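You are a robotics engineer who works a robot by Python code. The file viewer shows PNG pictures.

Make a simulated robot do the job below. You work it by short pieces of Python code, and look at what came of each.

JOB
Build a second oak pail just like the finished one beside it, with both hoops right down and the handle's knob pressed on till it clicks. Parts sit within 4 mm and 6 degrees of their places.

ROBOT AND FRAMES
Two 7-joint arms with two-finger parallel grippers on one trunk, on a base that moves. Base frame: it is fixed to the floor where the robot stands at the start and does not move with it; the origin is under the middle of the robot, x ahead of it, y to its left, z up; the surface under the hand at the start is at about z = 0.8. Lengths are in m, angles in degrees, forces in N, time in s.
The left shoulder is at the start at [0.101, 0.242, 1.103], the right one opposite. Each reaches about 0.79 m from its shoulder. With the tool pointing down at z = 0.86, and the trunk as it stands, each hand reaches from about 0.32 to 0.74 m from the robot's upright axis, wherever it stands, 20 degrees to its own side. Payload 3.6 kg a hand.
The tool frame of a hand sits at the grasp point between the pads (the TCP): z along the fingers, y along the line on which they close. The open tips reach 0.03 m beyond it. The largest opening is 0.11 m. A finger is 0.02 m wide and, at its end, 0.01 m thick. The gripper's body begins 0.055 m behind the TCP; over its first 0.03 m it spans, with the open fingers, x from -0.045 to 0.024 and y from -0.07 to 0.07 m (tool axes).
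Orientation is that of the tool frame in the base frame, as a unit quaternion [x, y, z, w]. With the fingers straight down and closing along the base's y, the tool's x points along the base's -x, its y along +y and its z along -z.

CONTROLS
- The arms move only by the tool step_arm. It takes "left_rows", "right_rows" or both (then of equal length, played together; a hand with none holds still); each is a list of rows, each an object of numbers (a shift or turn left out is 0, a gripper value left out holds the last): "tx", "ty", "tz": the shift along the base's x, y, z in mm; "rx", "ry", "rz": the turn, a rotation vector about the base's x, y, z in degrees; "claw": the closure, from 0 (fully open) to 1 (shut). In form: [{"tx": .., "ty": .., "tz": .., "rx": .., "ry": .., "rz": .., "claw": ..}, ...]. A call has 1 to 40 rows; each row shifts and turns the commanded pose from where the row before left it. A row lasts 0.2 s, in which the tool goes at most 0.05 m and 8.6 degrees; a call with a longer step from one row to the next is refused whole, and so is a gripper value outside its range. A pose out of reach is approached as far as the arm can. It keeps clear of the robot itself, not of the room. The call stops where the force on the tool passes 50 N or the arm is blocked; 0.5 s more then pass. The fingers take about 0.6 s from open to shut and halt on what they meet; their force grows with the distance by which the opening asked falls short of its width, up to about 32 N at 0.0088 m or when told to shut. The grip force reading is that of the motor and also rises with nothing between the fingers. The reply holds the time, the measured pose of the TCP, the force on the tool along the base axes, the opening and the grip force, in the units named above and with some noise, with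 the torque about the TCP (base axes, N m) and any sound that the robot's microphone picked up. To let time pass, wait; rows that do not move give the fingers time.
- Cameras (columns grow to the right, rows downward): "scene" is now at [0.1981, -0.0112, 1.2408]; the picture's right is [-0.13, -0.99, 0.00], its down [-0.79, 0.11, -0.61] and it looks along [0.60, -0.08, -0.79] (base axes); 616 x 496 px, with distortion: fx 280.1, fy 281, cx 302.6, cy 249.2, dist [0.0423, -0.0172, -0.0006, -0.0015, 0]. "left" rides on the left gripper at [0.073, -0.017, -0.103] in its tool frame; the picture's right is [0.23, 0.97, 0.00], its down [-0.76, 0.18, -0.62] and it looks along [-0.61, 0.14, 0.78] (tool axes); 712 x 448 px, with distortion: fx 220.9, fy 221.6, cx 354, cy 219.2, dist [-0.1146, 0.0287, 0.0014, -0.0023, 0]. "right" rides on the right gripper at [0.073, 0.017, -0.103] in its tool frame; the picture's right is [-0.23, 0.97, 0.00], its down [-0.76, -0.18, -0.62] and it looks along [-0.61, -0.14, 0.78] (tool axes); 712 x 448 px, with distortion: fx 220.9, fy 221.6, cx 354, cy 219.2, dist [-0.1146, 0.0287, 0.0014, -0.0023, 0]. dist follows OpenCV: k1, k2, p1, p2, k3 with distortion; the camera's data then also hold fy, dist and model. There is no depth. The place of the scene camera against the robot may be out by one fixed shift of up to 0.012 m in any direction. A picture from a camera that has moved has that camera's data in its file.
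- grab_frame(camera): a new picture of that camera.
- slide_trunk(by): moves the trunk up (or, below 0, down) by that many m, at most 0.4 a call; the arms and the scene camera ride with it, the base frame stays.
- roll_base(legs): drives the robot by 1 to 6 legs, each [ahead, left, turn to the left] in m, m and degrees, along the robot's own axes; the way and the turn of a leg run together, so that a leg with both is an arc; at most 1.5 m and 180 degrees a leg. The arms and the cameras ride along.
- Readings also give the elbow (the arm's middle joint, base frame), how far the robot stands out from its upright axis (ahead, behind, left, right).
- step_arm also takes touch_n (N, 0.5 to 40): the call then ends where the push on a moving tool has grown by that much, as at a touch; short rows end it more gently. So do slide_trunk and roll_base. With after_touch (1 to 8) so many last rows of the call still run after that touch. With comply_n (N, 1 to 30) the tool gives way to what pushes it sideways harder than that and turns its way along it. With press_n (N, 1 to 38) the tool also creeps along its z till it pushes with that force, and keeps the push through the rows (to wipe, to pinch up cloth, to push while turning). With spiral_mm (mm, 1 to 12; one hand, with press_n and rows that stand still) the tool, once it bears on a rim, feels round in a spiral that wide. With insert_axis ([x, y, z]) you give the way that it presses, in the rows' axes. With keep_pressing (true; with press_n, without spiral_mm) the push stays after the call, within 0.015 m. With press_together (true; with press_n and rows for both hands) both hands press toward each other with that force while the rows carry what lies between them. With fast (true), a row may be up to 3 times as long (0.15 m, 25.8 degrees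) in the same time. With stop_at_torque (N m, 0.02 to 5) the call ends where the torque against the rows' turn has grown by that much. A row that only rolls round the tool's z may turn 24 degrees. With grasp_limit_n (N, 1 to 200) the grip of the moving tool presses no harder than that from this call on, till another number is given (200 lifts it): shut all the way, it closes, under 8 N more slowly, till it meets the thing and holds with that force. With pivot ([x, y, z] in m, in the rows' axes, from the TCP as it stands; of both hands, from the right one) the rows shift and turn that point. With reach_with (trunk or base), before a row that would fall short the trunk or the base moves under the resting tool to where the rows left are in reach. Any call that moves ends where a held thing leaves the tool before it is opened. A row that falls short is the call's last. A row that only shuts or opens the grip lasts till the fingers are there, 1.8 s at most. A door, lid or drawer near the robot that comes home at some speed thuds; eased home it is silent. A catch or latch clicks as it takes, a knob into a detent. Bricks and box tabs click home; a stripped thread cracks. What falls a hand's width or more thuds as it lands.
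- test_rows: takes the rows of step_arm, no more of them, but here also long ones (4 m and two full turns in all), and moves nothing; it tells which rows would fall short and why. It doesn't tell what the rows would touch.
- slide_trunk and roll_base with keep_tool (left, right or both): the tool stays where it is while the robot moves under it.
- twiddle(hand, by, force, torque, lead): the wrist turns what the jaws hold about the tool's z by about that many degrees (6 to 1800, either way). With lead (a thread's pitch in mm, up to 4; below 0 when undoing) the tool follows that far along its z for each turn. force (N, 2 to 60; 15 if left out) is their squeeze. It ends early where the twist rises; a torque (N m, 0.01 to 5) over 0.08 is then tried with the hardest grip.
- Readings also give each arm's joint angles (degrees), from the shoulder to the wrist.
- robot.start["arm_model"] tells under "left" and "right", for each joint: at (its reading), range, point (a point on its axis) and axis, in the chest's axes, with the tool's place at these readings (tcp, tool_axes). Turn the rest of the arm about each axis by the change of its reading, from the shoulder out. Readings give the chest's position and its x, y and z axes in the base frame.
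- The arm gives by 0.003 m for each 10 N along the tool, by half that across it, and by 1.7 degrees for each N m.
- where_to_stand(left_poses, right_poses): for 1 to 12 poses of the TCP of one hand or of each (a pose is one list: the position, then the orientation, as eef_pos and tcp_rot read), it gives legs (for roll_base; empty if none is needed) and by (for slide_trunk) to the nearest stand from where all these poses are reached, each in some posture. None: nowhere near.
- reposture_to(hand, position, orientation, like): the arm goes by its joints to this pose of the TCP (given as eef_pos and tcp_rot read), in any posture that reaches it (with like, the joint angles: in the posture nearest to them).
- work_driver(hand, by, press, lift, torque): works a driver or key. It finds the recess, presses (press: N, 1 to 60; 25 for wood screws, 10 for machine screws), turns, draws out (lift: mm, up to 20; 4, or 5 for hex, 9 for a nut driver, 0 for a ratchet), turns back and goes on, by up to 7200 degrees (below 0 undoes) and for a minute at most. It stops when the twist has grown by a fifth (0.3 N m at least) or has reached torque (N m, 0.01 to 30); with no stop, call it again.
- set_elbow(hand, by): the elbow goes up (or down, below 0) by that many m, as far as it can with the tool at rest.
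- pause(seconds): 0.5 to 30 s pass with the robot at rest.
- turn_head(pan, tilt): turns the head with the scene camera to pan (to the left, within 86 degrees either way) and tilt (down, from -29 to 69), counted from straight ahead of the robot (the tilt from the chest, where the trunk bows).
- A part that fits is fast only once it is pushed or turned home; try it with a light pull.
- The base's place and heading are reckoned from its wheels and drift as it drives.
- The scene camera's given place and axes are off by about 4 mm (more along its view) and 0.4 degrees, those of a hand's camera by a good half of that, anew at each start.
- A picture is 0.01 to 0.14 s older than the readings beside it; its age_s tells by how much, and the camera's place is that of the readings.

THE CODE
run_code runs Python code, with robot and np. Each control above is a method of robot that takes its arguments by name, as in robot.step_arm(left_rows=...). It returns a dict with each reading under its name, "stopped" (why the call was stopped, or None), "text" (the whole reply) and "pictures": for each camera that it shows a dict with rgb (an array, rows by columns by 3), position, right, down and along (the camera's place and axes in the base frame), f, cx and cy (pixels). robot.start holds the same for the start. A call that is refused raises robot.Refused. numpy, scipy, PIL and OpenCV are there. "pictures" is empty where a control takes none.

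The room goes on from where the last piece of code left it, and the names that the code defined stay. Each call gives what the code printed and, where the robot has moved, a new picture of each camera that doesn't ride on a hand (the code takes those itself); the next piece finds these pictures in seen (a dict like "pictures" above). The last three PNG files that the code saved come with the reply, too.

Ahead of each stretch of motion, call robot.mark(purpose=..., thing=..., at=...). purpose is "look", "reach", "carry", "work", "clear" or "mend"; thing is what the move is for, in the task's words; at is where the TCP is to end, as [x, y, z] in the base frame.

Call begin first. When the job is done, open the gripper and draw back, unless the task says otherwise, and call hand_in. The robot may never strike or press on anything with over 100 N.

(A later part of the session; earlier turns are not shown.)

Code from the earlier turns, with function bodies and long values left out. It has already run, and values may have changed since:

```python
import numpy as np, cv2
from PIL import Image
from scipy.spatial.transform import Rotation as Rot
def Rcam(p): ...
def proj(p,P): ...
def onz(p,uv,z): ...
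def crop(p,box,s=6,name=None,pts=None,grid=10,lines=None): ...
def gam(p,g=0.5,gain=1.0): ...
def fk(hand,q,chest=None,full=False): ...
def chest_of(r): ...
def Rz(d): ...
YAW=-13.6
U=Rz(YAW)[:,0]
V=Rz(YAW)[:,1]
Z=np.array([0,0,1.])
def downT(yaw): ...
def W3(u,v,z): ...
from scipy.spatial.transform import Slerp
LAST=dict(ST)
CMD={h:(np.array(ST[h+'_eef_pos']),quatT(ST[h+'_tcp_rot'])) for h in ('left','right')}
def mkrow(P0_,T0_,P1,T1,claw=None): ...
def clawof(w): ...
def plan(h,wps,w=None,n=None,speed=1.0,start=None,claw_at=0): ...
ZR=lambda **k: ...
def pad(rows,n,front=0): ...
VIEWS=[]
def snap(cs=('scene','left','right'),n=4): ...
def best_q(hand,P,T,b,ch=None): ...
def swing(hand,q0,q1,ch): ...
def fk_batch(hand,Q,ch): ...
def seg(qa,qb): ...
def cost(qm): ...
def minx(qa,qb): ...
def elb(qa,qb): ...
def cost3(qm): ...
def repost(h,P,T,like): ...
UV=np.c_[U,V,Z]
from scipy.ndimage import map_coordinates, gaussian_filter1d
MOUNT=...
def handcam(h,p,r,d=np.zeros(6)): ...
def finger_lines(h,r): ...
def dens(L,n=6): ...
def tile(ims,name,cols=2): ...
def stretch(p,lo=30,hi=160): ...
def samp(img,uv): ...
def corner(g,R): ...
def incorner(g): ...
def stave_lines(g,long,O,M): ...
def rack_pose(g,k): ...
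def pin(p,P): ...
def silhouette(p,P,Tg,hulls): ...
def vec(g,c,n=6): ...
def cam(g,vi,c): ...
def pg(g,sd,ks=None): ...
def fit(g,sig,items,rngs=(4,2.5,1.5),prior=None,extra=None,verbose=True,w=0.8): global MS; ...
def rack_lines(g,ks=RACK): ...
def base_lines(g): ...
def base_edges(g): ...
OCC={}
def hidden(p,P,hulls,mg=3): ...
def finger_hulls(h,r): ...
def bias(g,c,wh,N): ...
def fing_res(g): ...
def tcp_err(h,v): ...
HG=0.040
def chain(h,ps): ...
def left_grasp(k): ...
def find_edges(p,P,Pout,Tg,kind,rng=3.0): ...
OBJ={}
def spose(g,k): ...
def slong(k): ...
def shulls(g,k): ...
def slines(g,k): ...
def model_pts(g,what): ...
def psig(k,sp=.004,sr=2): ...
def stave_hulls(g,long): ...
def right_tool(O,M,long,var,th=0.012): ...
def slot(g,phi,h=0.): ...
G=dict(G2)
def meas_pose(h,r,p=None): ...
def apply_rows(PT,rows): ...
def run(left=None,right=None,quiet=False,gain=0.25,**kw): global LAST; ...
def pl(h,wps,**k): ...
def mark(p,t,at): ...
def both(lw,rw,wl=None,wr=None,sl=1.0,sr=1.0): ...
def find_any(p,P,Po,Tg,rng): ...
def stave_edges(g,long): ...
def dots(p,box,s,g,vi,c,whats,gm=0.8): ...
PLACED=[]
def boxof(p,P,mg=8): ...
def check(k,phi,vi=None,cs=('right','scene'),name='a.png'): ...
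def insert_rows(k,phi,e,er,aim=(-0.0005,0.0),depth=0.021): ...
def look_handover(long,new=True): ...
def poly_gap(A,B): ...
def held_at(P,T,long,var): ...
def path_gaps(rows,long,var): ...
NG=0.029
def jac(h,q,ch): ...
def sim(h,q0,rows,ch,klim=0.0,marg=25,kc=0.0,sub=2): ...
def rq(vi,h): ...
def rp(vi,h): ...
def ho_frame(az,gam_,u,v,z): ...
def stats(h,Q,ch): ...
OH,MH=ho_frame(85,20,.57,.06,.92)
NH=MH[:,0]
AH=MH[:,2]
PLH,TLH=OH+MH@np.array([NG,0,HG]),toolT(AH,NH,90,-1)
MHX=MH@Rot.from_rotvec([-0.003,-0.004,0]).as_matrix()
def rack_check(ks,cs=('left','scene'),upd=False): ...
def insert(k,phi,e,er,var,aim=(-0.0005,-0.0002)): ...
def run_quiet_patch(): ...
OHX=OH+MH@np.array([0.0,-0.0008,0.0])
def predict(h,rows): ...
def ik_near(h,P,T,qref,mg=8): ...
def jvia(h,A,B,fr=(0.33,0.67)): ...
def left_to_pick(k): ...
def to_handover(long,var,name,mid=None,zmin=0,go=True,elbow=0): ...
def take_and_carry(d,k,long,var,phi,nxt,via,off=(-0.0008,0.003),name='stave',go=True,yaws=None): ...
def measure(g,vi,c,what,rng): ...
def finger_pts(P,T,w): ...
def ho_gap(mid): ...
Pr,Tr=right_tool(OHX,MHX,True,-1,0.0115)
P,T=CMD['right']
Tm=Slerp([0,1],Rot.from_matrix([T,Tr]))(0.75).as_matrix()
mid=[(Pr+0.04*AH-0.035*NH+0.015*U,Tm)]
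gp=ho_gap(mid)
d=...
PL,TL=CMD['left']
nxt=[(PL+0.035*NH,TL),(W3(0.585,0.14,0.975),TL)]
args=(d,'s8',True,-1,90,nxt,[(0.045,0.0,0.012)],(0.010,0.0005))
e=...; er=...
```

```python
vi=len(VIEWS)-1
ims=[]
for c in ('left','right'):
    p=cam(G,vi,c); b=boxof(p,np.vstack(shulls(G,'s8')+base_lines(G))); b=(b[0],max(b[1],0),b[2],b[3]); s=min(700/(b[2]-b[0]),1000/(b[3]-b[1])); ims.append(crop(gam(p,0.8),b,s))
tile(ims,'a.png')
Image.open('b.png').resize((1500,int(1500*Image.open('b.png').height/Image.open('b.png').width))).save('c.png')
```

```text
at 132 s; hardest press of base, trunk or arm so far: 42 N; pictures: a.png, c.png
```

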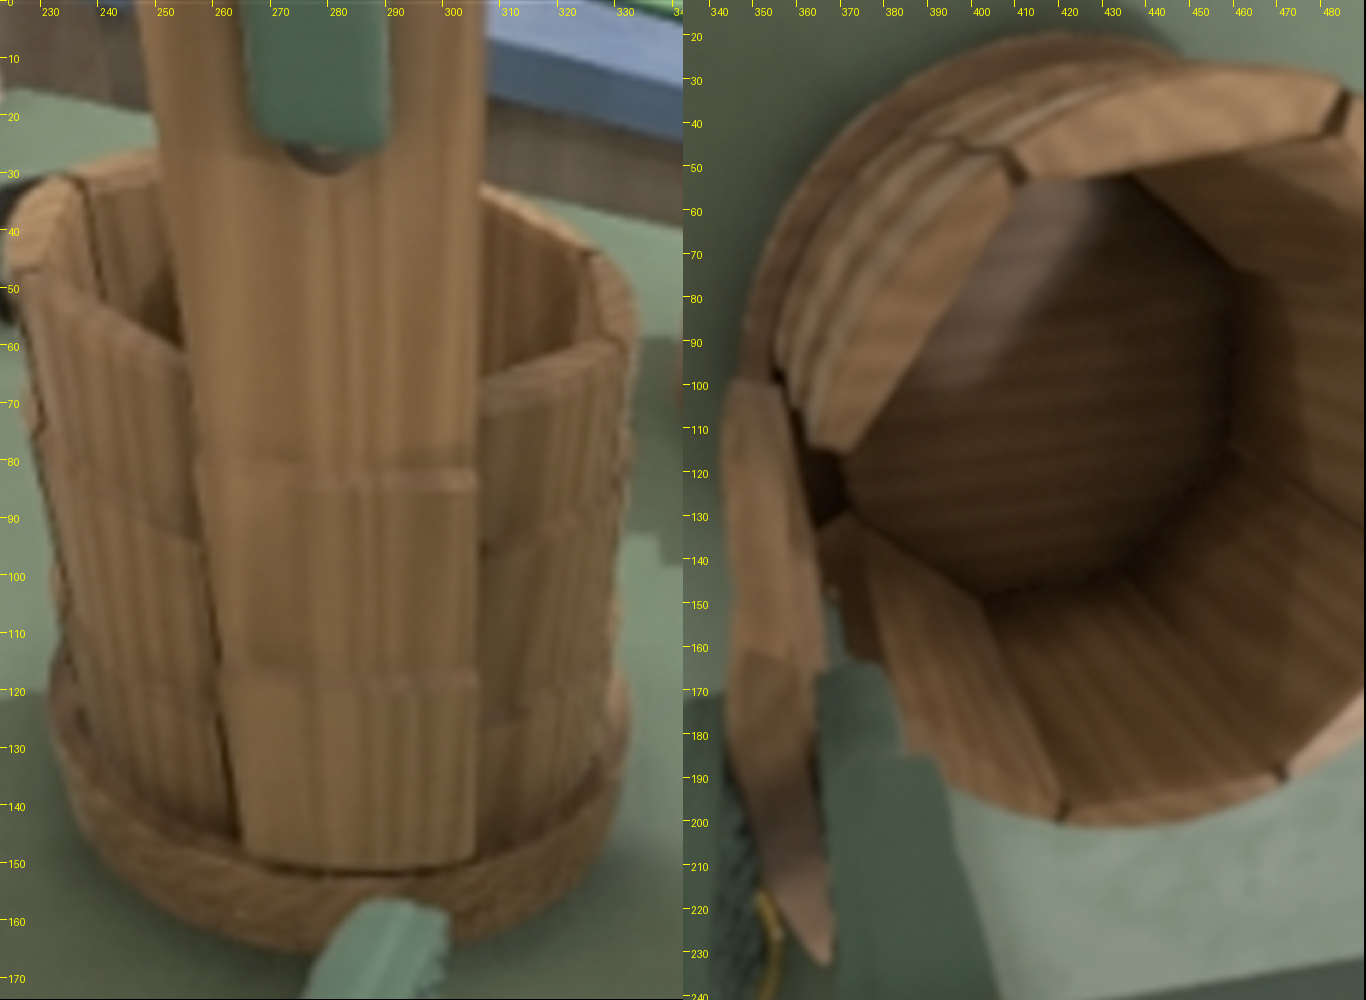

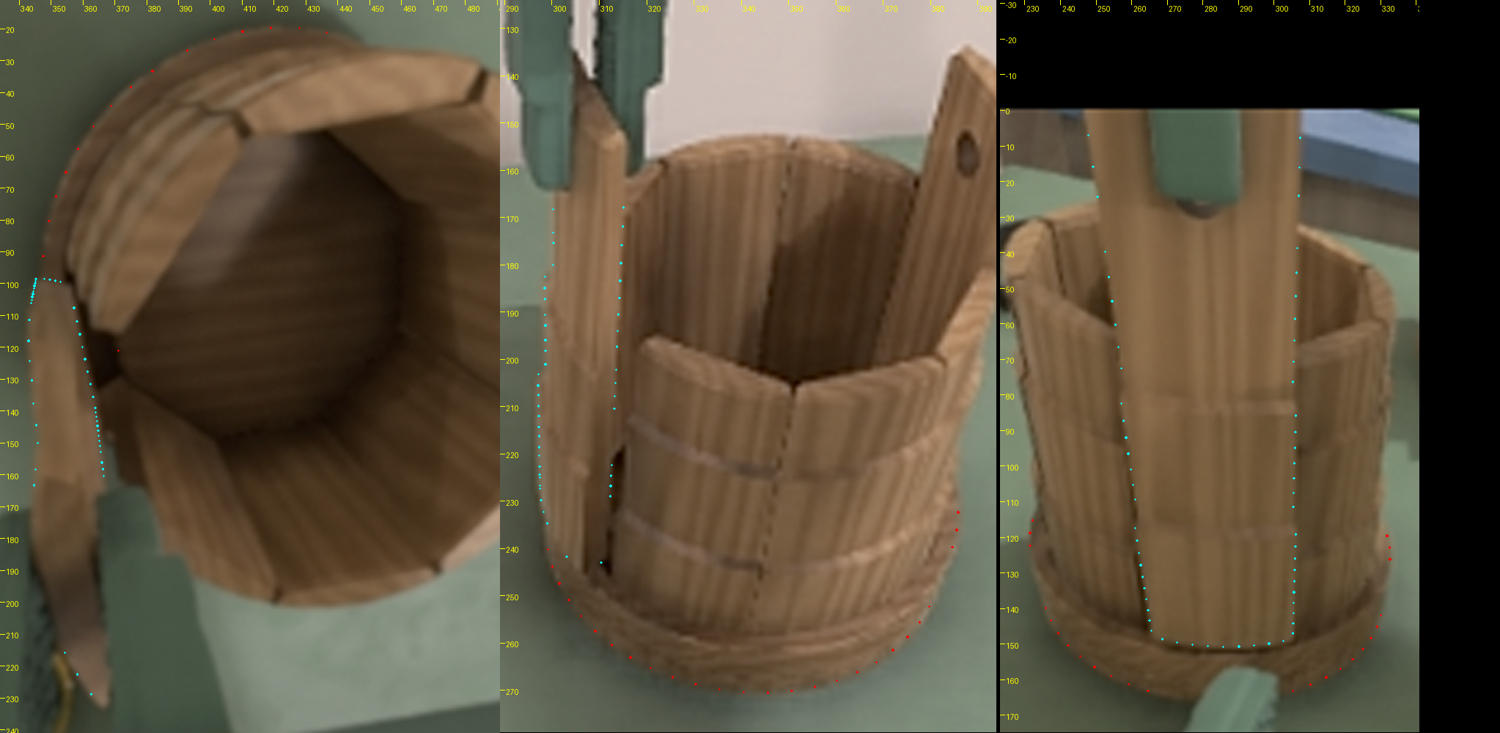

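```python
Os,Ms=slot(G,90); P,T=CMD['right']; Rr=Rot.from_rotvec(-Ms@er,degrees=True).as_matrix(); arm=G['Ll']+0.006; foot=P+T[:,2]*arm
def at(n,t,h): return (foot+Ms@(np.array([n,t,h])-e)+Rr@(P-foot),Rr@T)
ws=[at(0.008,0.0012,0.0075),at(0.004,0.0009,0.0065),at(0.0015,0.0009,0.0058),at(-0.0003,0.0009,0.0055)]
rows=[];PT=(P,T)
for w in ws: rows.append(mkrow(*PT,*w)); PT=w
r=run(right=rows,touch_n=4)
snap(); lg,O,M=OBJ['s8']; OBJ['s8']=(True,Os+Ms@np.array([-0.0003,0.0009,0.0055]),Ms)
vi=len(VIEWS)-1; OCC[vi,'right','s8']=sum([shulls(G,q) for q in ('s4','s7')],[]); OCC[vi,'scene','s8']=shulls(G,'s7')
def tile(ims,name,cols=2):
    w=max(i.width for i in ims);h=max(i.height for i in ims); rows=(len(ims)+cols-1)//cols
    o=Image.new('RGB',(w*cols,h*rows))
    for k,i in enumerate(ims): o.paste(i,((k%cols)*w,(k//cols)*h))
    o.thumbnail((1560,1560),Image.LANCZOS); o.save(name)
e,er=check('s8',90,cs=('right','scene','left'),name='b.png')
```

```text
t 132.7 rows 4 stopped: None
 right uvz [ 0.6624 -0.0642  1.0245] err [-0.2 -0.  -0.6] [-0.09  0.01  0.01] F [-0.9 -0.   0.7] Tq [ 0.04 -0.    0.01] w 0.0115 gf 32.0 q [ 142   11 -126   83  -74   87   19]
cost 14.8 {(31, 'right'): (36, 0.29), (31, 'scene'): (59, 0.19), (31, 'left'): (76, 0.39)}
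true-cmd tcp [-0.3  1.3 -0.2] | foot n,t,h mm [-1.5  0.8  5.5] ± [0.4 0.5 0.6] rot n,t,z deg [0.09 0.03 0.09] | in-hand [-0.9 -1.5  0.1  1.6  0.4  1.7]
at 133 s; hardest press of base, trunk or arm so far: 42 N; pictures: scene, b.png
```

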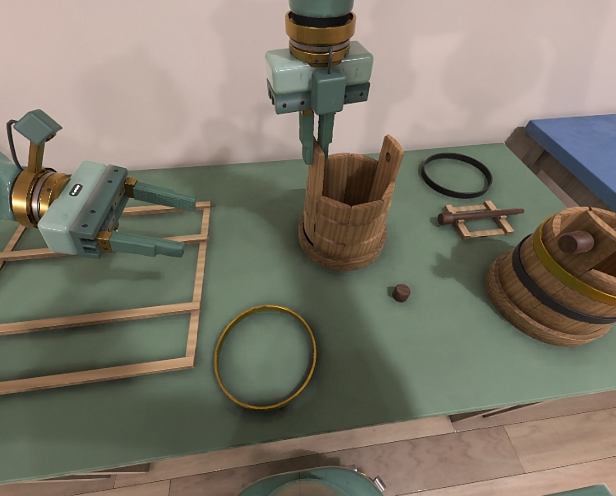

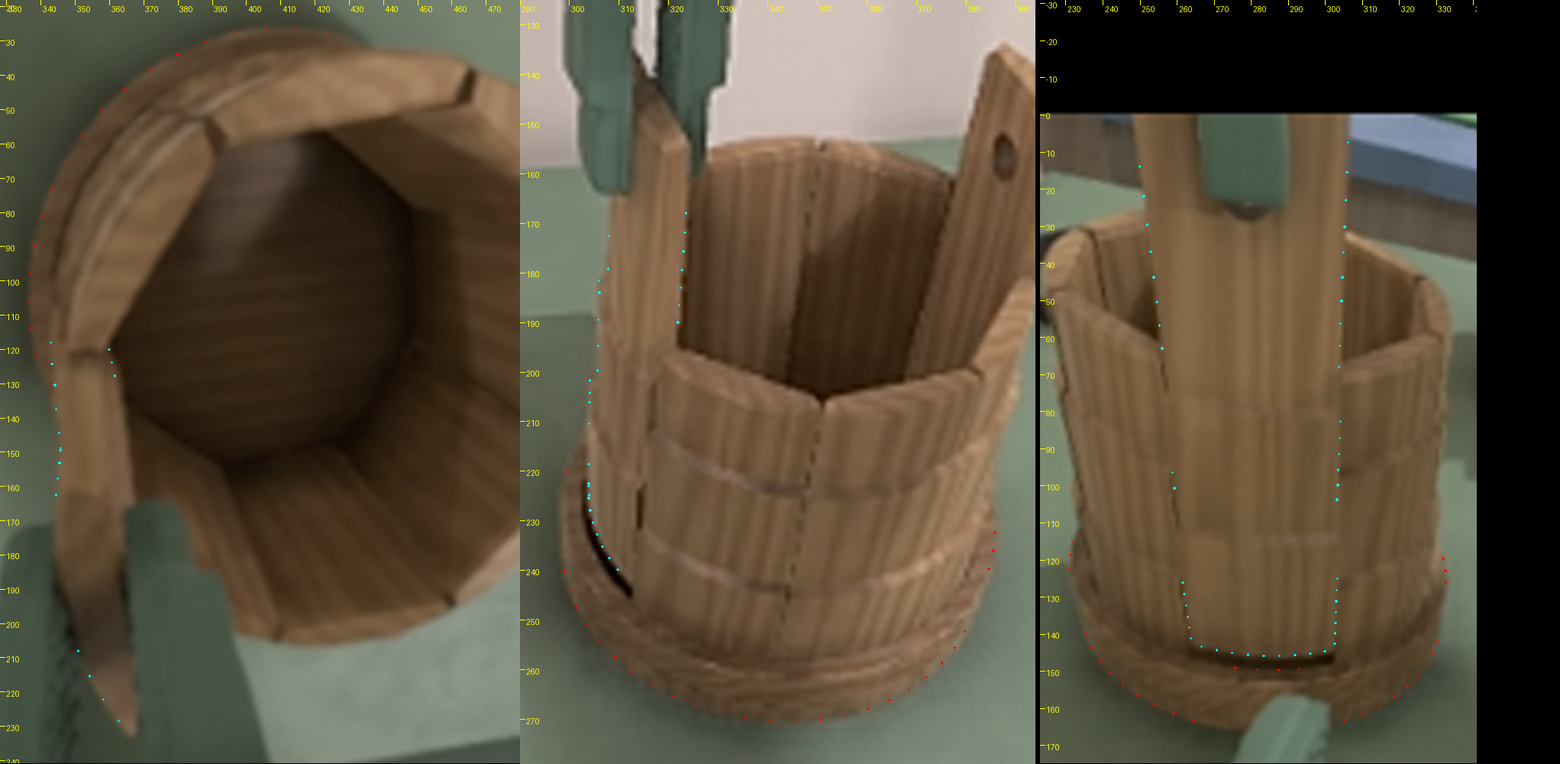

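```python
dep=insert('s8',90,e,er*0,-1,aim=(-0.0008,0.0007))
OBJ['s8']=(True,)+slot(G,90,-0.018); PLACED.append('s8')
v=snap(); vi=len(VIEWS)-1
tile([crop(gam(cam(G,vi,'scene'),0.7),(410,145,530,245),6),crop(gam(cam(G,6,'left'),0.7),(190,90,320,150),6),crop(gam(cam(G,vi,'scene'),0.8),(205,295,325,415),6),crop(gam(cam(G,vi,'scene'),0.7),(480,200,616,350),5)],'a.png')
```

```text
t 135.6 rows 14 stopped: stopped in row 12 (right hand): the force on the tool changed by as much as was asked; the commanded pose now lies on the row's line, as far along as the tool got
 right uvz [ 0.6623 -0.0633  1.0028] err [-0.1  0.2  5.6] [-0.19  0.13  0.03] F [-0.7  0.2  2.5] Tq [-0.03  0.07 -0.01] w 0.0115 gf 31.9 q [ 140   11 -127   84  -74   84   21]
   stopped in row 12 (right hand) : the force on the tool changed by as much as was asked; the commanded pose now lies on the row's line, as far along as the tool got
went down 22.1, foot at -17.7
cost 7.1 {(32, 'right'): (46, 0.24), (32, 'scene'): (49, 0.27)}
true-cmd tcp [-0.1  1.2 -0.2] | foot n,t,h mm [ -1.1   0.1 -19. ] ± [0.4 1.2 1.6] rot n,t,z deg [-0.86  0.32 -0.07] | in-hand [ 0.9  1.2 -0.6  2.5 -0.5  5.5]
at 136 s; hardest press of base, trunk or arm so far: 42 N; pictures: scene, b.png, a.png
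```

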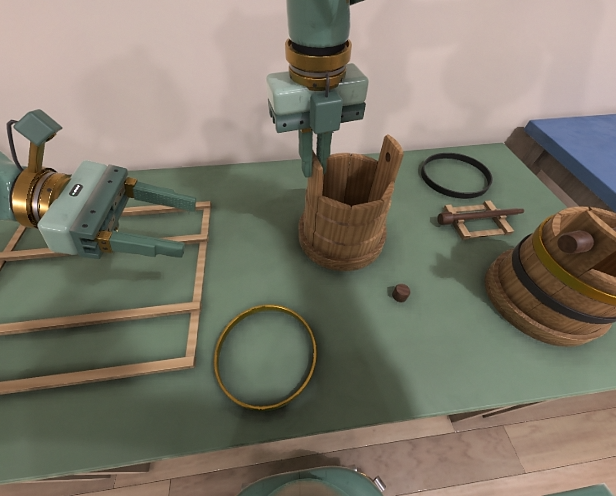

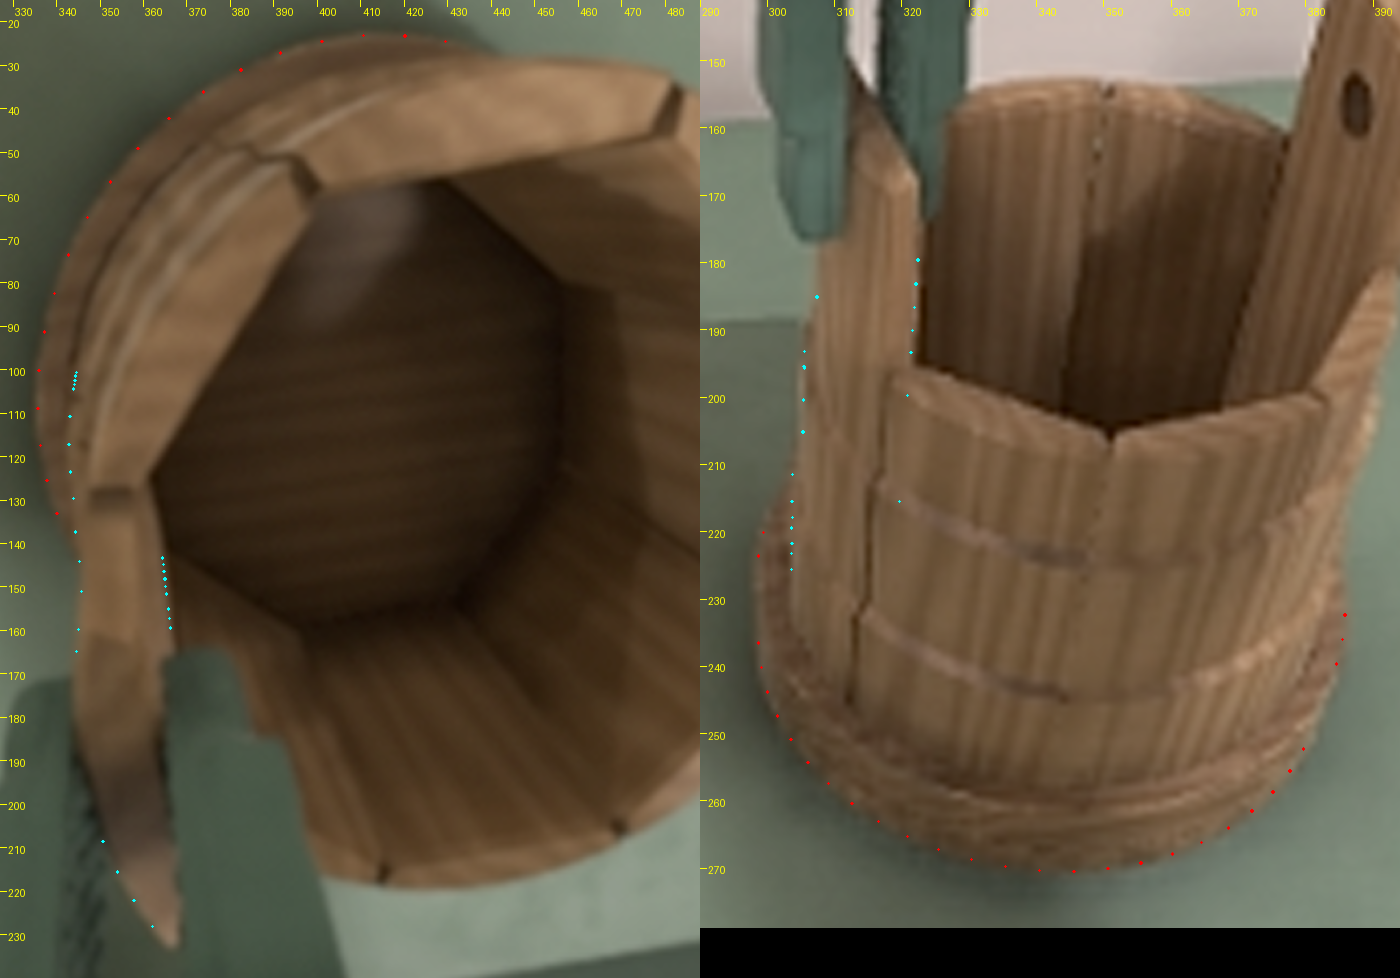

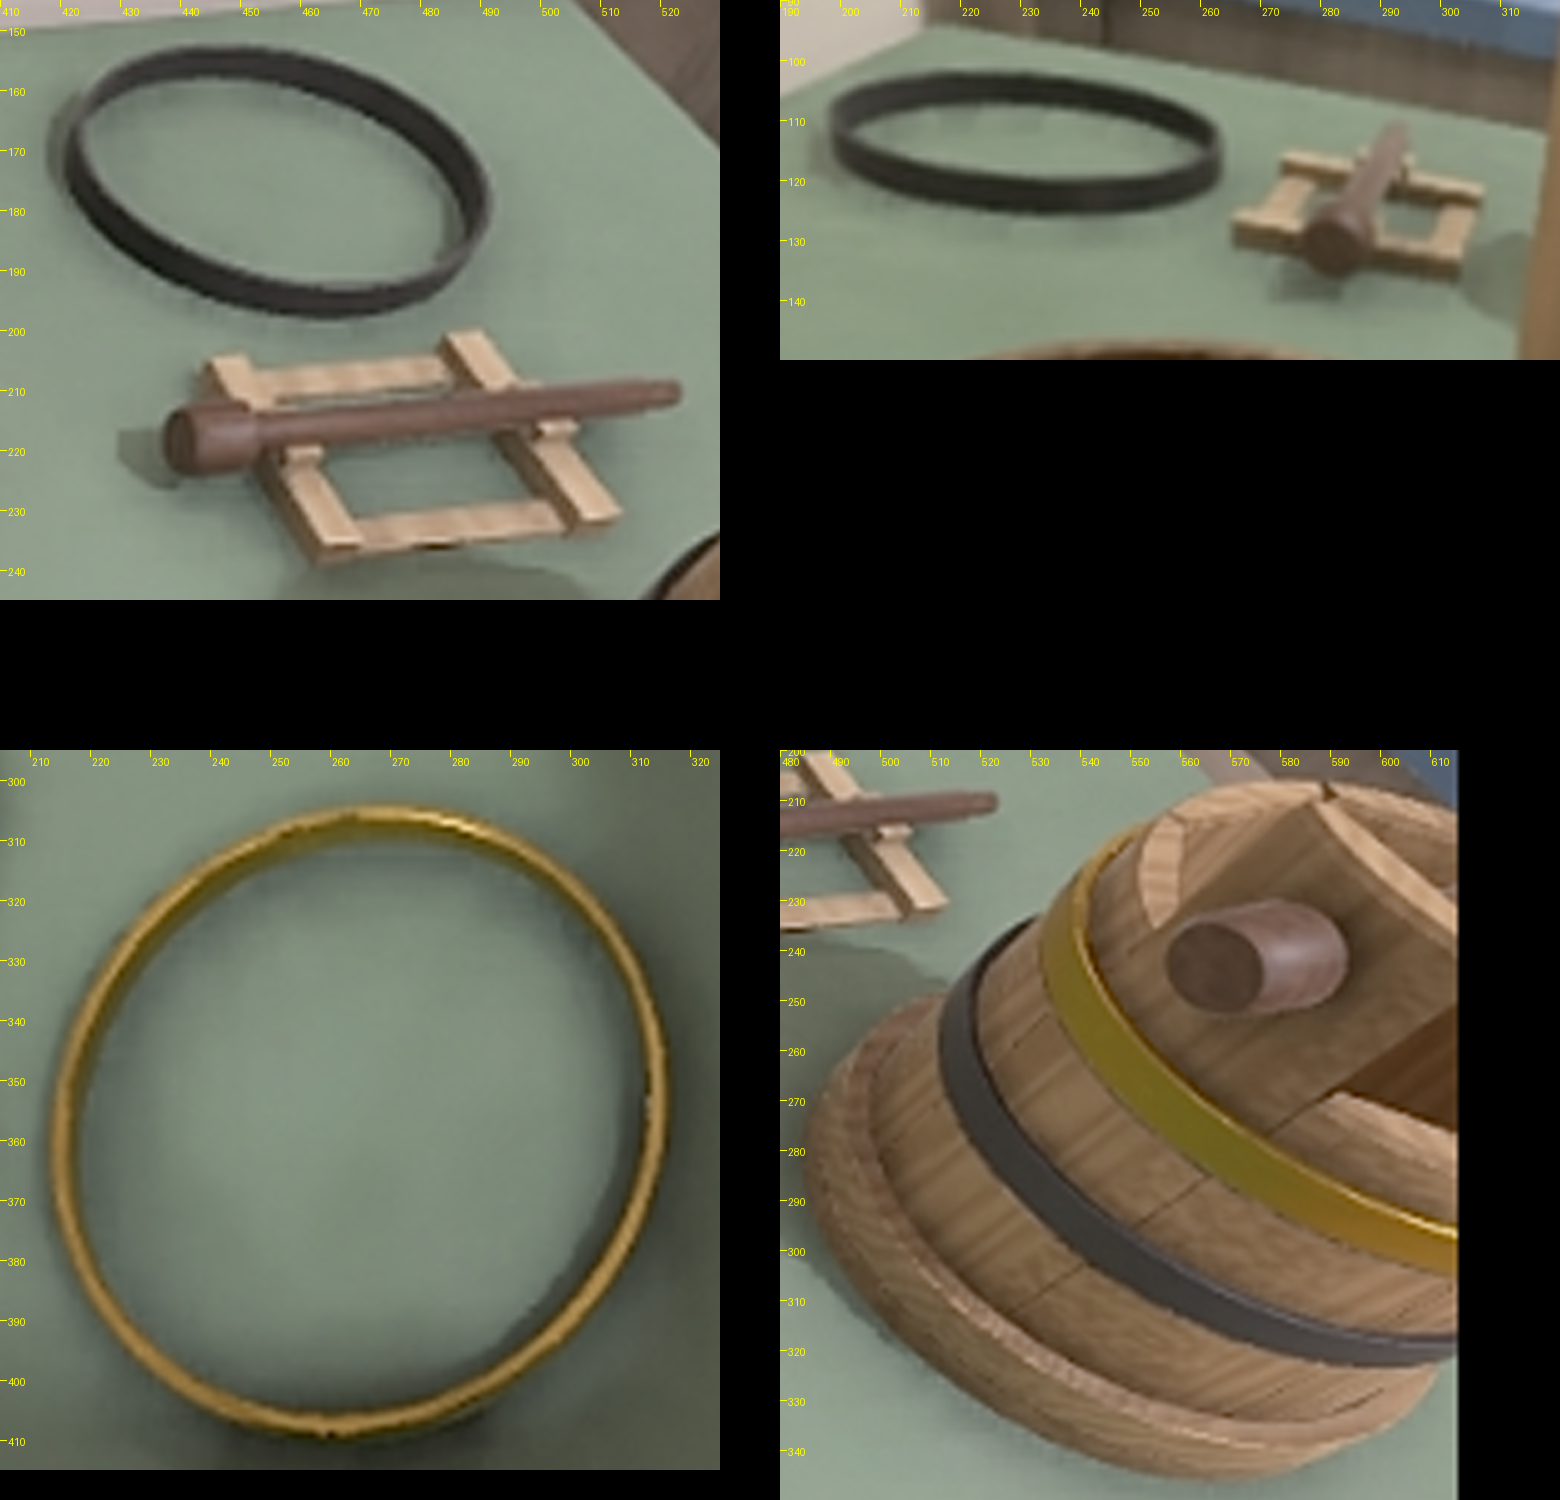

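```python
HOOP={}   # name -> (type 'K'/'Y', centre of lower face, axes)
NA=72
def hpose(g,k):
    ty,O,M=HOOP[k]; d=vec(g,k); return O+M@d[:3],M@Rot.from_rotvec(d[3:]).as_matrix()
def hoop_edges(g,k):
    ty=HOOP[k][0]; O,M=hpose(g,k); a=np.linspace(0,2*np.pi,NA,endpoint=False); n=np.c_[np.cos(a),np.sin(a),0*a]; t=np.c_[-n[:,1],n[:,0],0*a]
    P=np.vstack([n*R+Z*h for R in(g[ty+'ri'],g[ty+'ri']+g['hw']) for h in(0,g['hh'])]); return O+P@M.T,np.tile(t,(4,1))@M.T
def hlines(g,k):
    P=hoop_edges(g,k)[0].reshape(4,NA,3); return [np.r_[q,q[:1]] for q in P]
def find_feat(p,P,Po,Tg,ty,rng):
    img=p['rgb'].astype(float); a=proj(p,P); t=proj(p,P+Tg*0.001)-a; t/=np.linalg.norm(t,axis=1,keepdims=True)+1e-12
    n=np.c_[t[:,1],-t[:,0]]; n*=np.sign(((proj(p,Po)-a)*n).sum(1))[:,None]
    s=np.arange(-rng-2.5,rng+2.51,0.25); pr=sum(samp(img,a[:,None]+s[None,:,None]*n[:,None]+k*t[:,None]) for k in (-1,0,1))/3
    R_,G_,B_=pr[...,0],pr[...,1],pr[...,2]
    f={'K':-(R_+G_-0.7*B_),'Y':0.3*R_+G_-1.8*B_,'D':R_+0.5*B_-1.6*G_}[ty]
    g=-gaussian_filter1d(f,2.0,axis=1,order=1)*4; i=np.where(np.abs(s)<=rng,g,-1e9).argmax(1); k=np.arange(len(P))
    y0,y1,y2=g[k,i-1],g[k,i],g[k,i+1]; off=s[i]+0.25*np.clip(0.5*(y0-y2)/(y0-2*y1+y2-1e-9),-1,1)
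    H,W=img.shape[:2]; ci_=pr[k,i-6]; ok=(a[:,0]>6)&(a[:,0]<W-6)&(a[:,1]>6)&(a[:,1]<H-6)&(np.abs(s[i])<rng-0.1)&(y1>5)
    c=(P-p['position'])@Rcam(p).T; ok&=np.hypot(c[:,0],c[:,1])/np.maximum(c[:,2],1e-6)<1.8
    if ty=='K': ok&=(ci_.max(1)<95)&(np.ptp(ci_,axis=1)<22)
    if ty=='Y': ok&=(ci_[:,1]>1.55*ci_[:,2])&(ci_[:,0]>0.95*ci_[:,1])
    if ty=='D': ok&=(ci_[:,0]>1.05*ci_[:,1])
    return ok,a+off[:,None]*n,n
def ray_blocked(p,P,c,R,z0,z1):
    """True where the line of sight passes through an upright cylinder"""
    d=p['position']-P; s=np.linspace(0.002,0.2,60)[None,:,None]; Q=P[:,None]+s*(d/np.linalg.norm(d,axis=1,keepdims=True))[:,None]
    return ((np.hypot(Q[...,0]-c[0],Q[...,1]-c[1])<R)&(Q[...,2]>z0)&(Q[...,2]<z1)).any(1)
CYL={}
measure_4=measure; model_pts_4=model_pts
def model_pts(g,what): return hoop_edges(g,what)[0] if what in HOOP else model_pts_4(g,what)
def measure(g,vi,c,what,rng):
    if what not in HOOP: return measure_4(g,vi,c,what,rng)
    p=cam(g,vi,c); P,T=hoop_edges(g,what); Pm=np.tile(P.reshape(4,NA,3).mean(0),(4,1)); nn=np.cross(T,Pm-p['position']); nn/=np.linalg.norm(nn,axis=1,keepdims=True)
    s=((P-Pm)*nn).sum(1); S=s.reshape(4,NA); m=((S==S.max(0))|(S==S.min(0))).ravel()
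    ok,uv,n=find_feat(p,P,P+nn*np.sign(s)[:,None]*.001,T,HOOP[what][0],rng)
    occ=sum([finger_hulls(h,VIEWS[vi]['r']) for h in('left','right')],[])+OCC.get((vi,c,what),[]); occ=[H for H in occ if (((H-p['position'])@Rcam(p).T)[:,2]>0.005).all()]
    for cy in CYL.get(what,[]): m&=~ray_blocked(p,P,*cy)
    return ok&m&~hidden(p,P,occ,2),uv,n
def bias(g,c,wh,N):
    b=np.full(N,g.get('bw'+c,0.))
    if wh=='base': b[:168]=g.get('bl'+c,0.)
    if wh in HOOP: b[:]=g.get('b'+HOOP[wh][0],0.)
    return b
G.update(Kri=0.075,Yri=0.072,hw=0.004,hh=0.016)
HOOP['hK']=('K',W3(0.822,-0.440,G['zt']),UV); HOOP['hY']=('Y',W3(0.452,0.040,G['zt']),UV)
print(onz(cam(G,33,'scene'),[(264.5,357.5)],0.818)@UV)
sg={'Kri':.003,'Yri':.003,'hw':.001,'hh':.003,'bK':.2,'bY':.3}
for k in ('hK','hY'): sg.update({k+'0':.01,k+'1':.01,k+'2':.001})
it=[(vi,c,'hK') for vi,c in[(3,'scene'),(2,'scene'),(6,'left'),(7,'right'),(0,'right')]]+[(vi,c,'hY') for vi,c in[(3,'scene'),(0,'scene'),(0,'left'),(0,'right'),(2,'right'),(7,'right'),(20,'right'),(23,'right')]]
g,sd=fit(G,sg,it,(6,3,1.5,1.2),w=0.6); pg(g,sd)
for k in ('Kri','Yri','hw','hh','bK','bY'): G[k]=g[k]
for k in ('hK','hY'): HOOP[k]=(HOOP[k][0],)+hpose(g,k); print(k,HOOP[k][1]@UV)
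CF=W3(0.497,-0.436,0)
HOOP['fK']=('K',CF+0.869*Z,UV); HOOP['fY']=('Y',CF+0.914*Z,UV); CYL['fK']=CYL['fY']=[(CF,0.073,0.8,0.95)]
sg={k+str(i):.006 for k in('fK','fY') for i in range(3)}
g,sd=fit(G,sg,[(vi,c,k) for vi,c in[(3,'scene'),(2,'scene'),(2,'right'),(3,'right'),(13,'right')] for k in('fK','fY')],(5,3,1.5),w=0.6)
for k in ('fK','fY'): HOOP[k]=(HOOP[k][0],)+hpose(g,k); print(k,HOOP[k][1]@UV)
p=cam(G,3,'scene'); tile([crop(gam(p,0.7),(410,145,530,245),6,lines=hlines(G,'hK')),crop(gam(p,0.7),(480,200,616,350),5,lines=hlines(G,'fK')[2:]+hlines(G,'fY')[2:])],'a.png')
```

```text
[[0.4469 0.0373 0.818 ]]
cost 236.2 {(3, 'scene'): (286, 0.35), (2, 'scene'): (140, 0.32), (6, 'left'): (131, 0.26), (7, 'right'): (157, 0.58), (0, 'right'): (200, 0.44), (0, 'scene'): (144, 0.52), (0, 'left'): (144, 0.44), (2, 'right'): (144, 0.32), (20, 'right'): (115, 0.86), (23, 'right'): (111, 0.48)}
Kri 74.2±0.2; Yri 71.6±0.2; hw 3.5±0.3; hh 12.5±0.3; bK 146.1±78.3; bY 317.2±106.2; hK0 -1.7±0.3; hK1 -2.2±0.3; hK2 0.8±0.3; hY0 6.0±0.1; hY1 -4.2±0.1; hY2 1.1±0.2
hK [ 0.8203 -0.4422  0.8029]
hY [0.458  0.0358 0.8032]
cost 57.9 {(3, 'scene'): (68, 0.54), (2, 'scene'): (34, 0.41), (2, 'right'): (100, 0.37), (3, 'right'): (90, 0.48), (13, 'right'): (83, 0.55)}
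fK [ 0.4937 -0.4376  0.8681]
fY [ 0.4947 -0.4377  0.915 ]
at 136 s; hardest press of base, trunk or arm so far: 42 N; pictures: a.png
```

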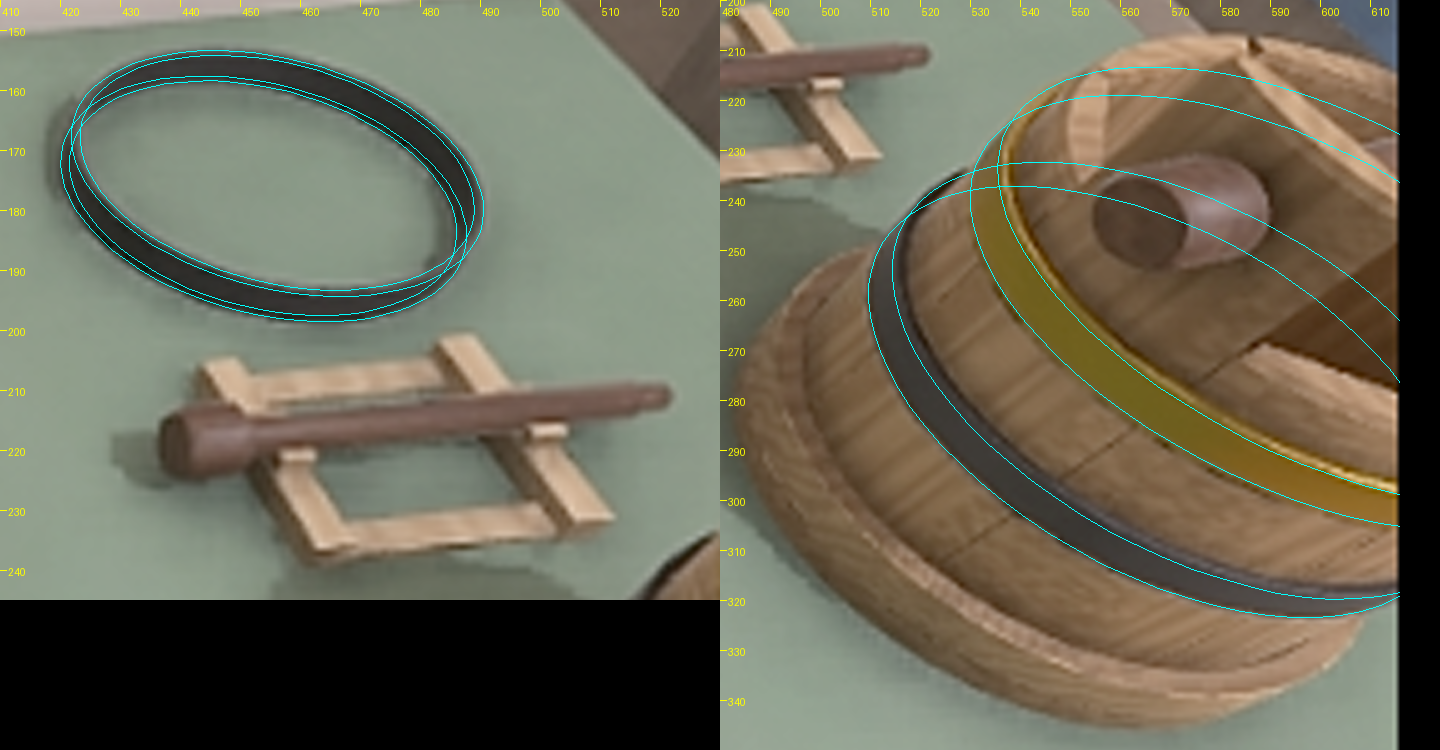

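```python
def arm_clear(h,Q,boxes):
    ch=chest_of(LAST); out=[]
    for q in Q:
        P,T,pts,axs=fk(h,q,ch,True); A=np.vstack([dens([pts[2],pts[3],pts[4],pts[5],P-0.11*T[:,2]],8)])@UV; rad=np.r_[np.full(16,0.062),np.full(8,0.055),np.linspace(0.055,0.04,9)]
        out.append([ (np.linalg.norm(A-np.clip(A,lo,hi),axis=1)-rad).min() for lo,hi in boxes])
    return np.round(np.min(out,0),3)
CP=np.array([G['cx'],G['cy'],0]); cu,cv=CP@U,CP@V; print(cu,cv)
BOX=[([0.45,-0.54,0],[0.54,-0.335,1.0]),([0.415,-0.515,0],[0.572,-0.36,0.95]),([cu-.075,cv-.075,0],[cu+.075,cv+.075,1.0]),([0.34,-1,0],[1,1,0.815])]
def clear_of(h,rows):
    predict(h,rows); c=arm_clear(h,sim(h,LAST[h+'_joint angles'],rows,chest_of(LAST),0.3,15),BOX); print('  clearance (finished ears, finished body, new pail, table)',c); return c.min()
def hoop_grasp(k,az,var,dep):
    ty,O,M=HOOP[k]; n=Rz(az)[:,0]; return O+n*(G[ty+'ri']+G['hw']/2)+Z*(0.012-dep+0.03),downT(az+90*var)
AZP=np.degrees(G['cyaw'])+135
Pk,Tk=hoop_grasp('hK',AZP,-1,0.009); print(Pk@UV); P,T=CMD['right']
wps=[(P+0.04*Z,T),(W3(0.70,-0.20,1.055),downT(YAW+30)),(Pk+0.06*Z,Tk),(Pk+0.012*Z,Tk)]
rows=pl('right',wps,w=0.022,claw_at=4); print(len(rows),robot.test_rows(right_rows=rows)['text']); clear_of('right',rows+[dict(ZR(),tz=-12)])
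print(np.round([apply_rows(CMD['right'],rows[:i])[0]@UV for i in range(1,len(rows)+1)],3))
```

```text
0.6732991848766031 -0.1277043599033846
[ 0.7591 -0.3973  0.8359]
16 every row is in reach
 predict right: lowest elbow [ 0.483 -0.392  1.117] lowest wrist 1.027 margin 11 (j3) end [ 111   34 -131   47  -83   82  -73]
  clearance (finished ears, finished body, new pail, table) [0.041 0.084 0.075 0.093]
[[ 0.662 -0.063  1.018]
 [ 0.662 -0.063  1.042]
 [ 0.666 -0.078  1.048]
 [ 0.676 -0.113  1.052]
 [ 0.688 -0.158  1.054]
 [ 0.699 -0.197  1.055]
 [ 0.708 -0.229  1.051]
 [ 0.719 -0.264  1.039]
 [ 0.729 -0.299  1.021]
 [ 0.739 -0.332  0.997]
 [ 0.748 -0.361  0.97 ]
 [ 0.755 -0.383  0.94 ]
 [ 0.759 -0.395  0.911]
 [ 0.759 -0.397  0.881]
 [ 0.759 -0.397  0.857]
 [ 0.759 -0.397  0.848]]
at 136 s; hardest press of base, trunk or arm so far: 42 N; pictures: scene
```

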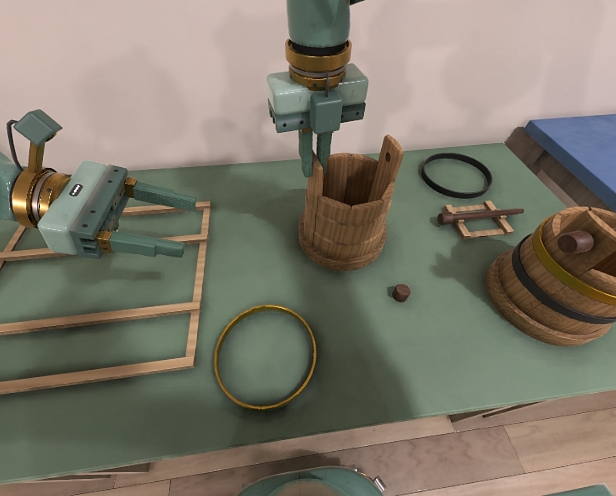

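```python
mark('clear','long stave',P+0.04*Z)
run(right=[ZR(claw=clawof(0.025))])
wps[-1]=(Pk+0.001*Z,Tk); mark('reach','black hoop',Pk)
r=run(right=pl('right',wps))
def tool_from_cam(g,vi,h):
    p=cam(g,vi,h); T=Rcam(p).T@MOUNT[h][1]@Rot.from_rotvec(vec(G,h)[3:]).as_matrix().T; return p['position']-T@(MOUNT[h][0]+vec(G,h,3)),T
snap(); vi=len(VIEWS)-1
g,sd=fit(G,{'hK0':.004,'hK1':.004,'hK2':.003,'hK3':.004,'hK4':.004,'hh':.001,'hw':.0005,'Kri':.001},[(vi,'right','hK')],(6,3,1.5),w=0.6); pg(g,sd)
P,T=tool_from_cam(g,vi,'right'); O,M=hpose(g,'hK'); dk=T.T@(O-P); print('hoop centre (lower face) in tool',dk*1000)
crop(gam(cam(g,vi,'right'),0.7),(250,0,712,290),3,'a.png',lines=hlines(g,'hK'),grid=20)
```

```text
t 136.2 rows 1 stopped: None
 right uvz [ 0.6627 -0.0629  1.0026] err [ 0.2  0.5 -0.3] [-0.18  0.09 -0.02] F [ 0.8  1.  -0.2] Tq [-0.01  0.02  0.01] w 0.0251 gf 0.0 q [ 140   11 -127   84  -74   84   21]
   right_mean force : [-0.26, -0.12, 0.8]
t 139.9 rows 16 stopped: None
 right uvz [ 0.7604 -0.398   0.8385] err [ 1.3 -0.7  1.6] [-0.01  0.13 -0.25] F [ 0.2 -0.4  1.1] Tq [0.01 0.01 0.  ] w 0.0251 gf 0.1 q [ 108   36 -122   46  -91   86  -73]
cost 12.3 {(34, 'right'): (48, 0.78)}
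hK0 2.2±0.2; hK1 -1.7±1.1; hK2 -2.4±1.5; hK3 1.0±3.7; hK4 -3.5±3.0; hh 12.3±0.5; hw 3.2±0.4; Kri 73.7±0.8
hoop centre (lower face) in tool [-0.7401 77.5622 37.807 ]
at 140 s; hardest press of base, trunk or arm so far: 42 N; pictures: scene, a.png
```

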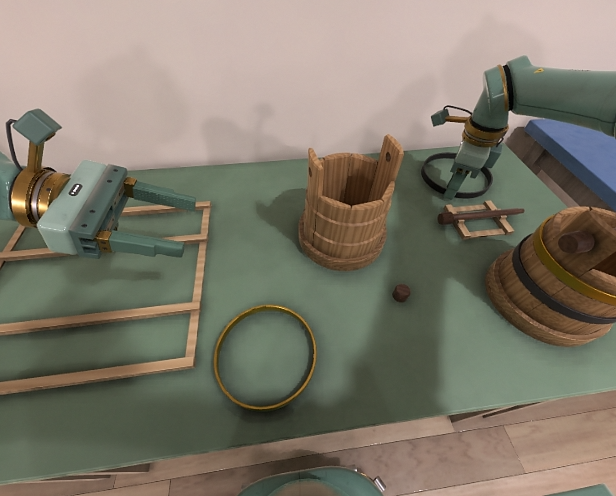

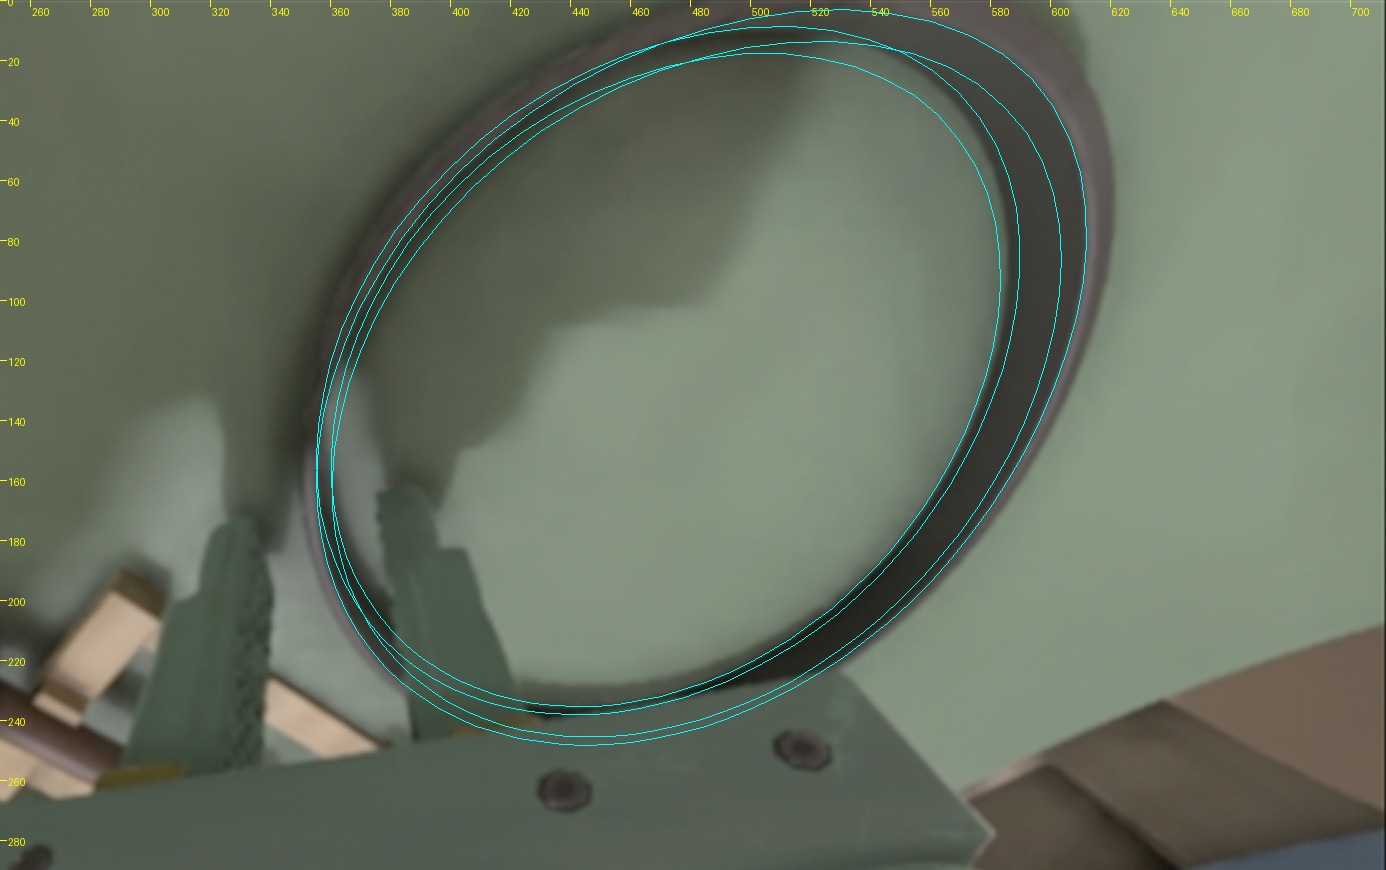

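```python
def find_feat(p,P,Po,Tg,ty,rng):
    img=p['rgb'].astype(float); a=proj(p,P); t=proj(p,P+Tg*0.001)-a; t/=np.linalg.norm(t,axis=1,keepdims=True)+1e-12
    n=np.c_[t[:,1],-t[:,0]]; n*=np.sign(((proj(p,Po)-a)*n).sum(1))[:,None]
    s=np.arange(-rng-2.5,rng+2.51,0.25); pr=sum(samp(img,a[:,None]+s[None,:,None]*n[:,None]+k*t[:,None]) for k in (-1,0,1))/3
    R_,G_,B_=pr[...,0],pr[...,1],pr[...,2]
    f={'K':3*(B_-1.1*G_),'Y':0.3*R_+G_-1.8*B_,'D':2*(R_+0.5*B_-1.6*G_)}[ty]
    g=-gaussian_filter1d(f,2.0,axis=1,order=1)*4; i=np.where(np.abs(s)<=rng,g,-1e9).argmax(1); k=np.arange(len(P))
    y0,y1,y2=g[k,i-1],g[k,i],g[k,i+1]; off=s[i]+0.25*np.clip(0.5*(y0-y2)/(y0-2*y1+y2-1e-9),-1,1)
    H,W=img.shape[:2]; ci_=pr[k,i-6]; ok=(a[:,0]>6)&(a[:,0]<W-6)&(a[:,1]>6)&(a[:,1]<H-6)&(np.abs(s[i])<rng-0.1)&(y1>5)
    c=(P-p['position'])@Rcam(p).T; ok&=np.hypot(c[:,0],c[:,1])/np.maximum(c[:,2],1e-6)<1.8
    if ty=='K': ok&=(ci_.max(1)<125)&(ci_[:,1]-ci_[:,2]<16)
    if ty=='Y': ok&=(ci_[:,1]>1.55*ci_[:,2])&(ci_[:,0]>0.95*ci_[:,1])
    if ty=='D': ok&=(ci_[:,0]>1.05*ci_[:,1])
    return ok,a+off[:,None]*n,n
sg={'hK0':.004,'hK1':.004,'hK2':.002,'hK3':.002,'hK4':.002,'hh':.002,'hw':.001,'Kri':.002,'bK':.3}; sg.update(psig(f'v{vi}right',.0015,.15)); sg.update(psig(f'v{vi}scene',.001,.1))
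g,sd=fit(G,sg,[(vi,'right','hK'),(vi,'scene','hK'),(3,'scene','hK'),(6,'left','hK')],(10,5,2,1.5),w=0.6); pg(g,sd)
P,T=tool_from_cam(g,vi,'right'); O,M=hpose(g,'hK'); dk=T.T@(O-P); print('hoop centre (lower face) in tool',dk*1000)
crop(gam(cam(g,vi,'right'),0.7),(250,0,712,290),3,'a.png',lines=hlines(g,'hK'),grid=20)
```

```text
cost 17.4 {(34, 'right'): (61, 0.29), (34, 'scene'): (84, 0.22), (3, 'scene'): (137, 0.21), (6, 'left'): (129, 0.17)}
hK0 -0.4±0.3; hK1 1.1±0.4; hK2 -0.2±0.3; hK3 -1.3±1.5; hK4 -0.2±1.5; hh 14.2±0.3; hw 3.5±0.2; Kri 74.1±0.2; bK -20.8±52.5; v34right0 -2.4±0.5; v34right1 0.1±0.5; v34right2 0.0±0.4; v34right3 -0.6±2.2; v34right4 1.7±2.2; v34right5 -0.7±2.6; v34scene0 0.1±0.8; v34scene1 -0.1±0.9; v34scene2 0.0±0.9; v34scene3 0.1±1.3; v34scene4 -0.2±1.4; v34scene5 0.1±1.3
hoop centre (lower face) in tool [ 1.9951 75.5201 35.7659]
at 140 s; hardest press of base, trunk or arm so far: 42 N; pictures: a.png
```

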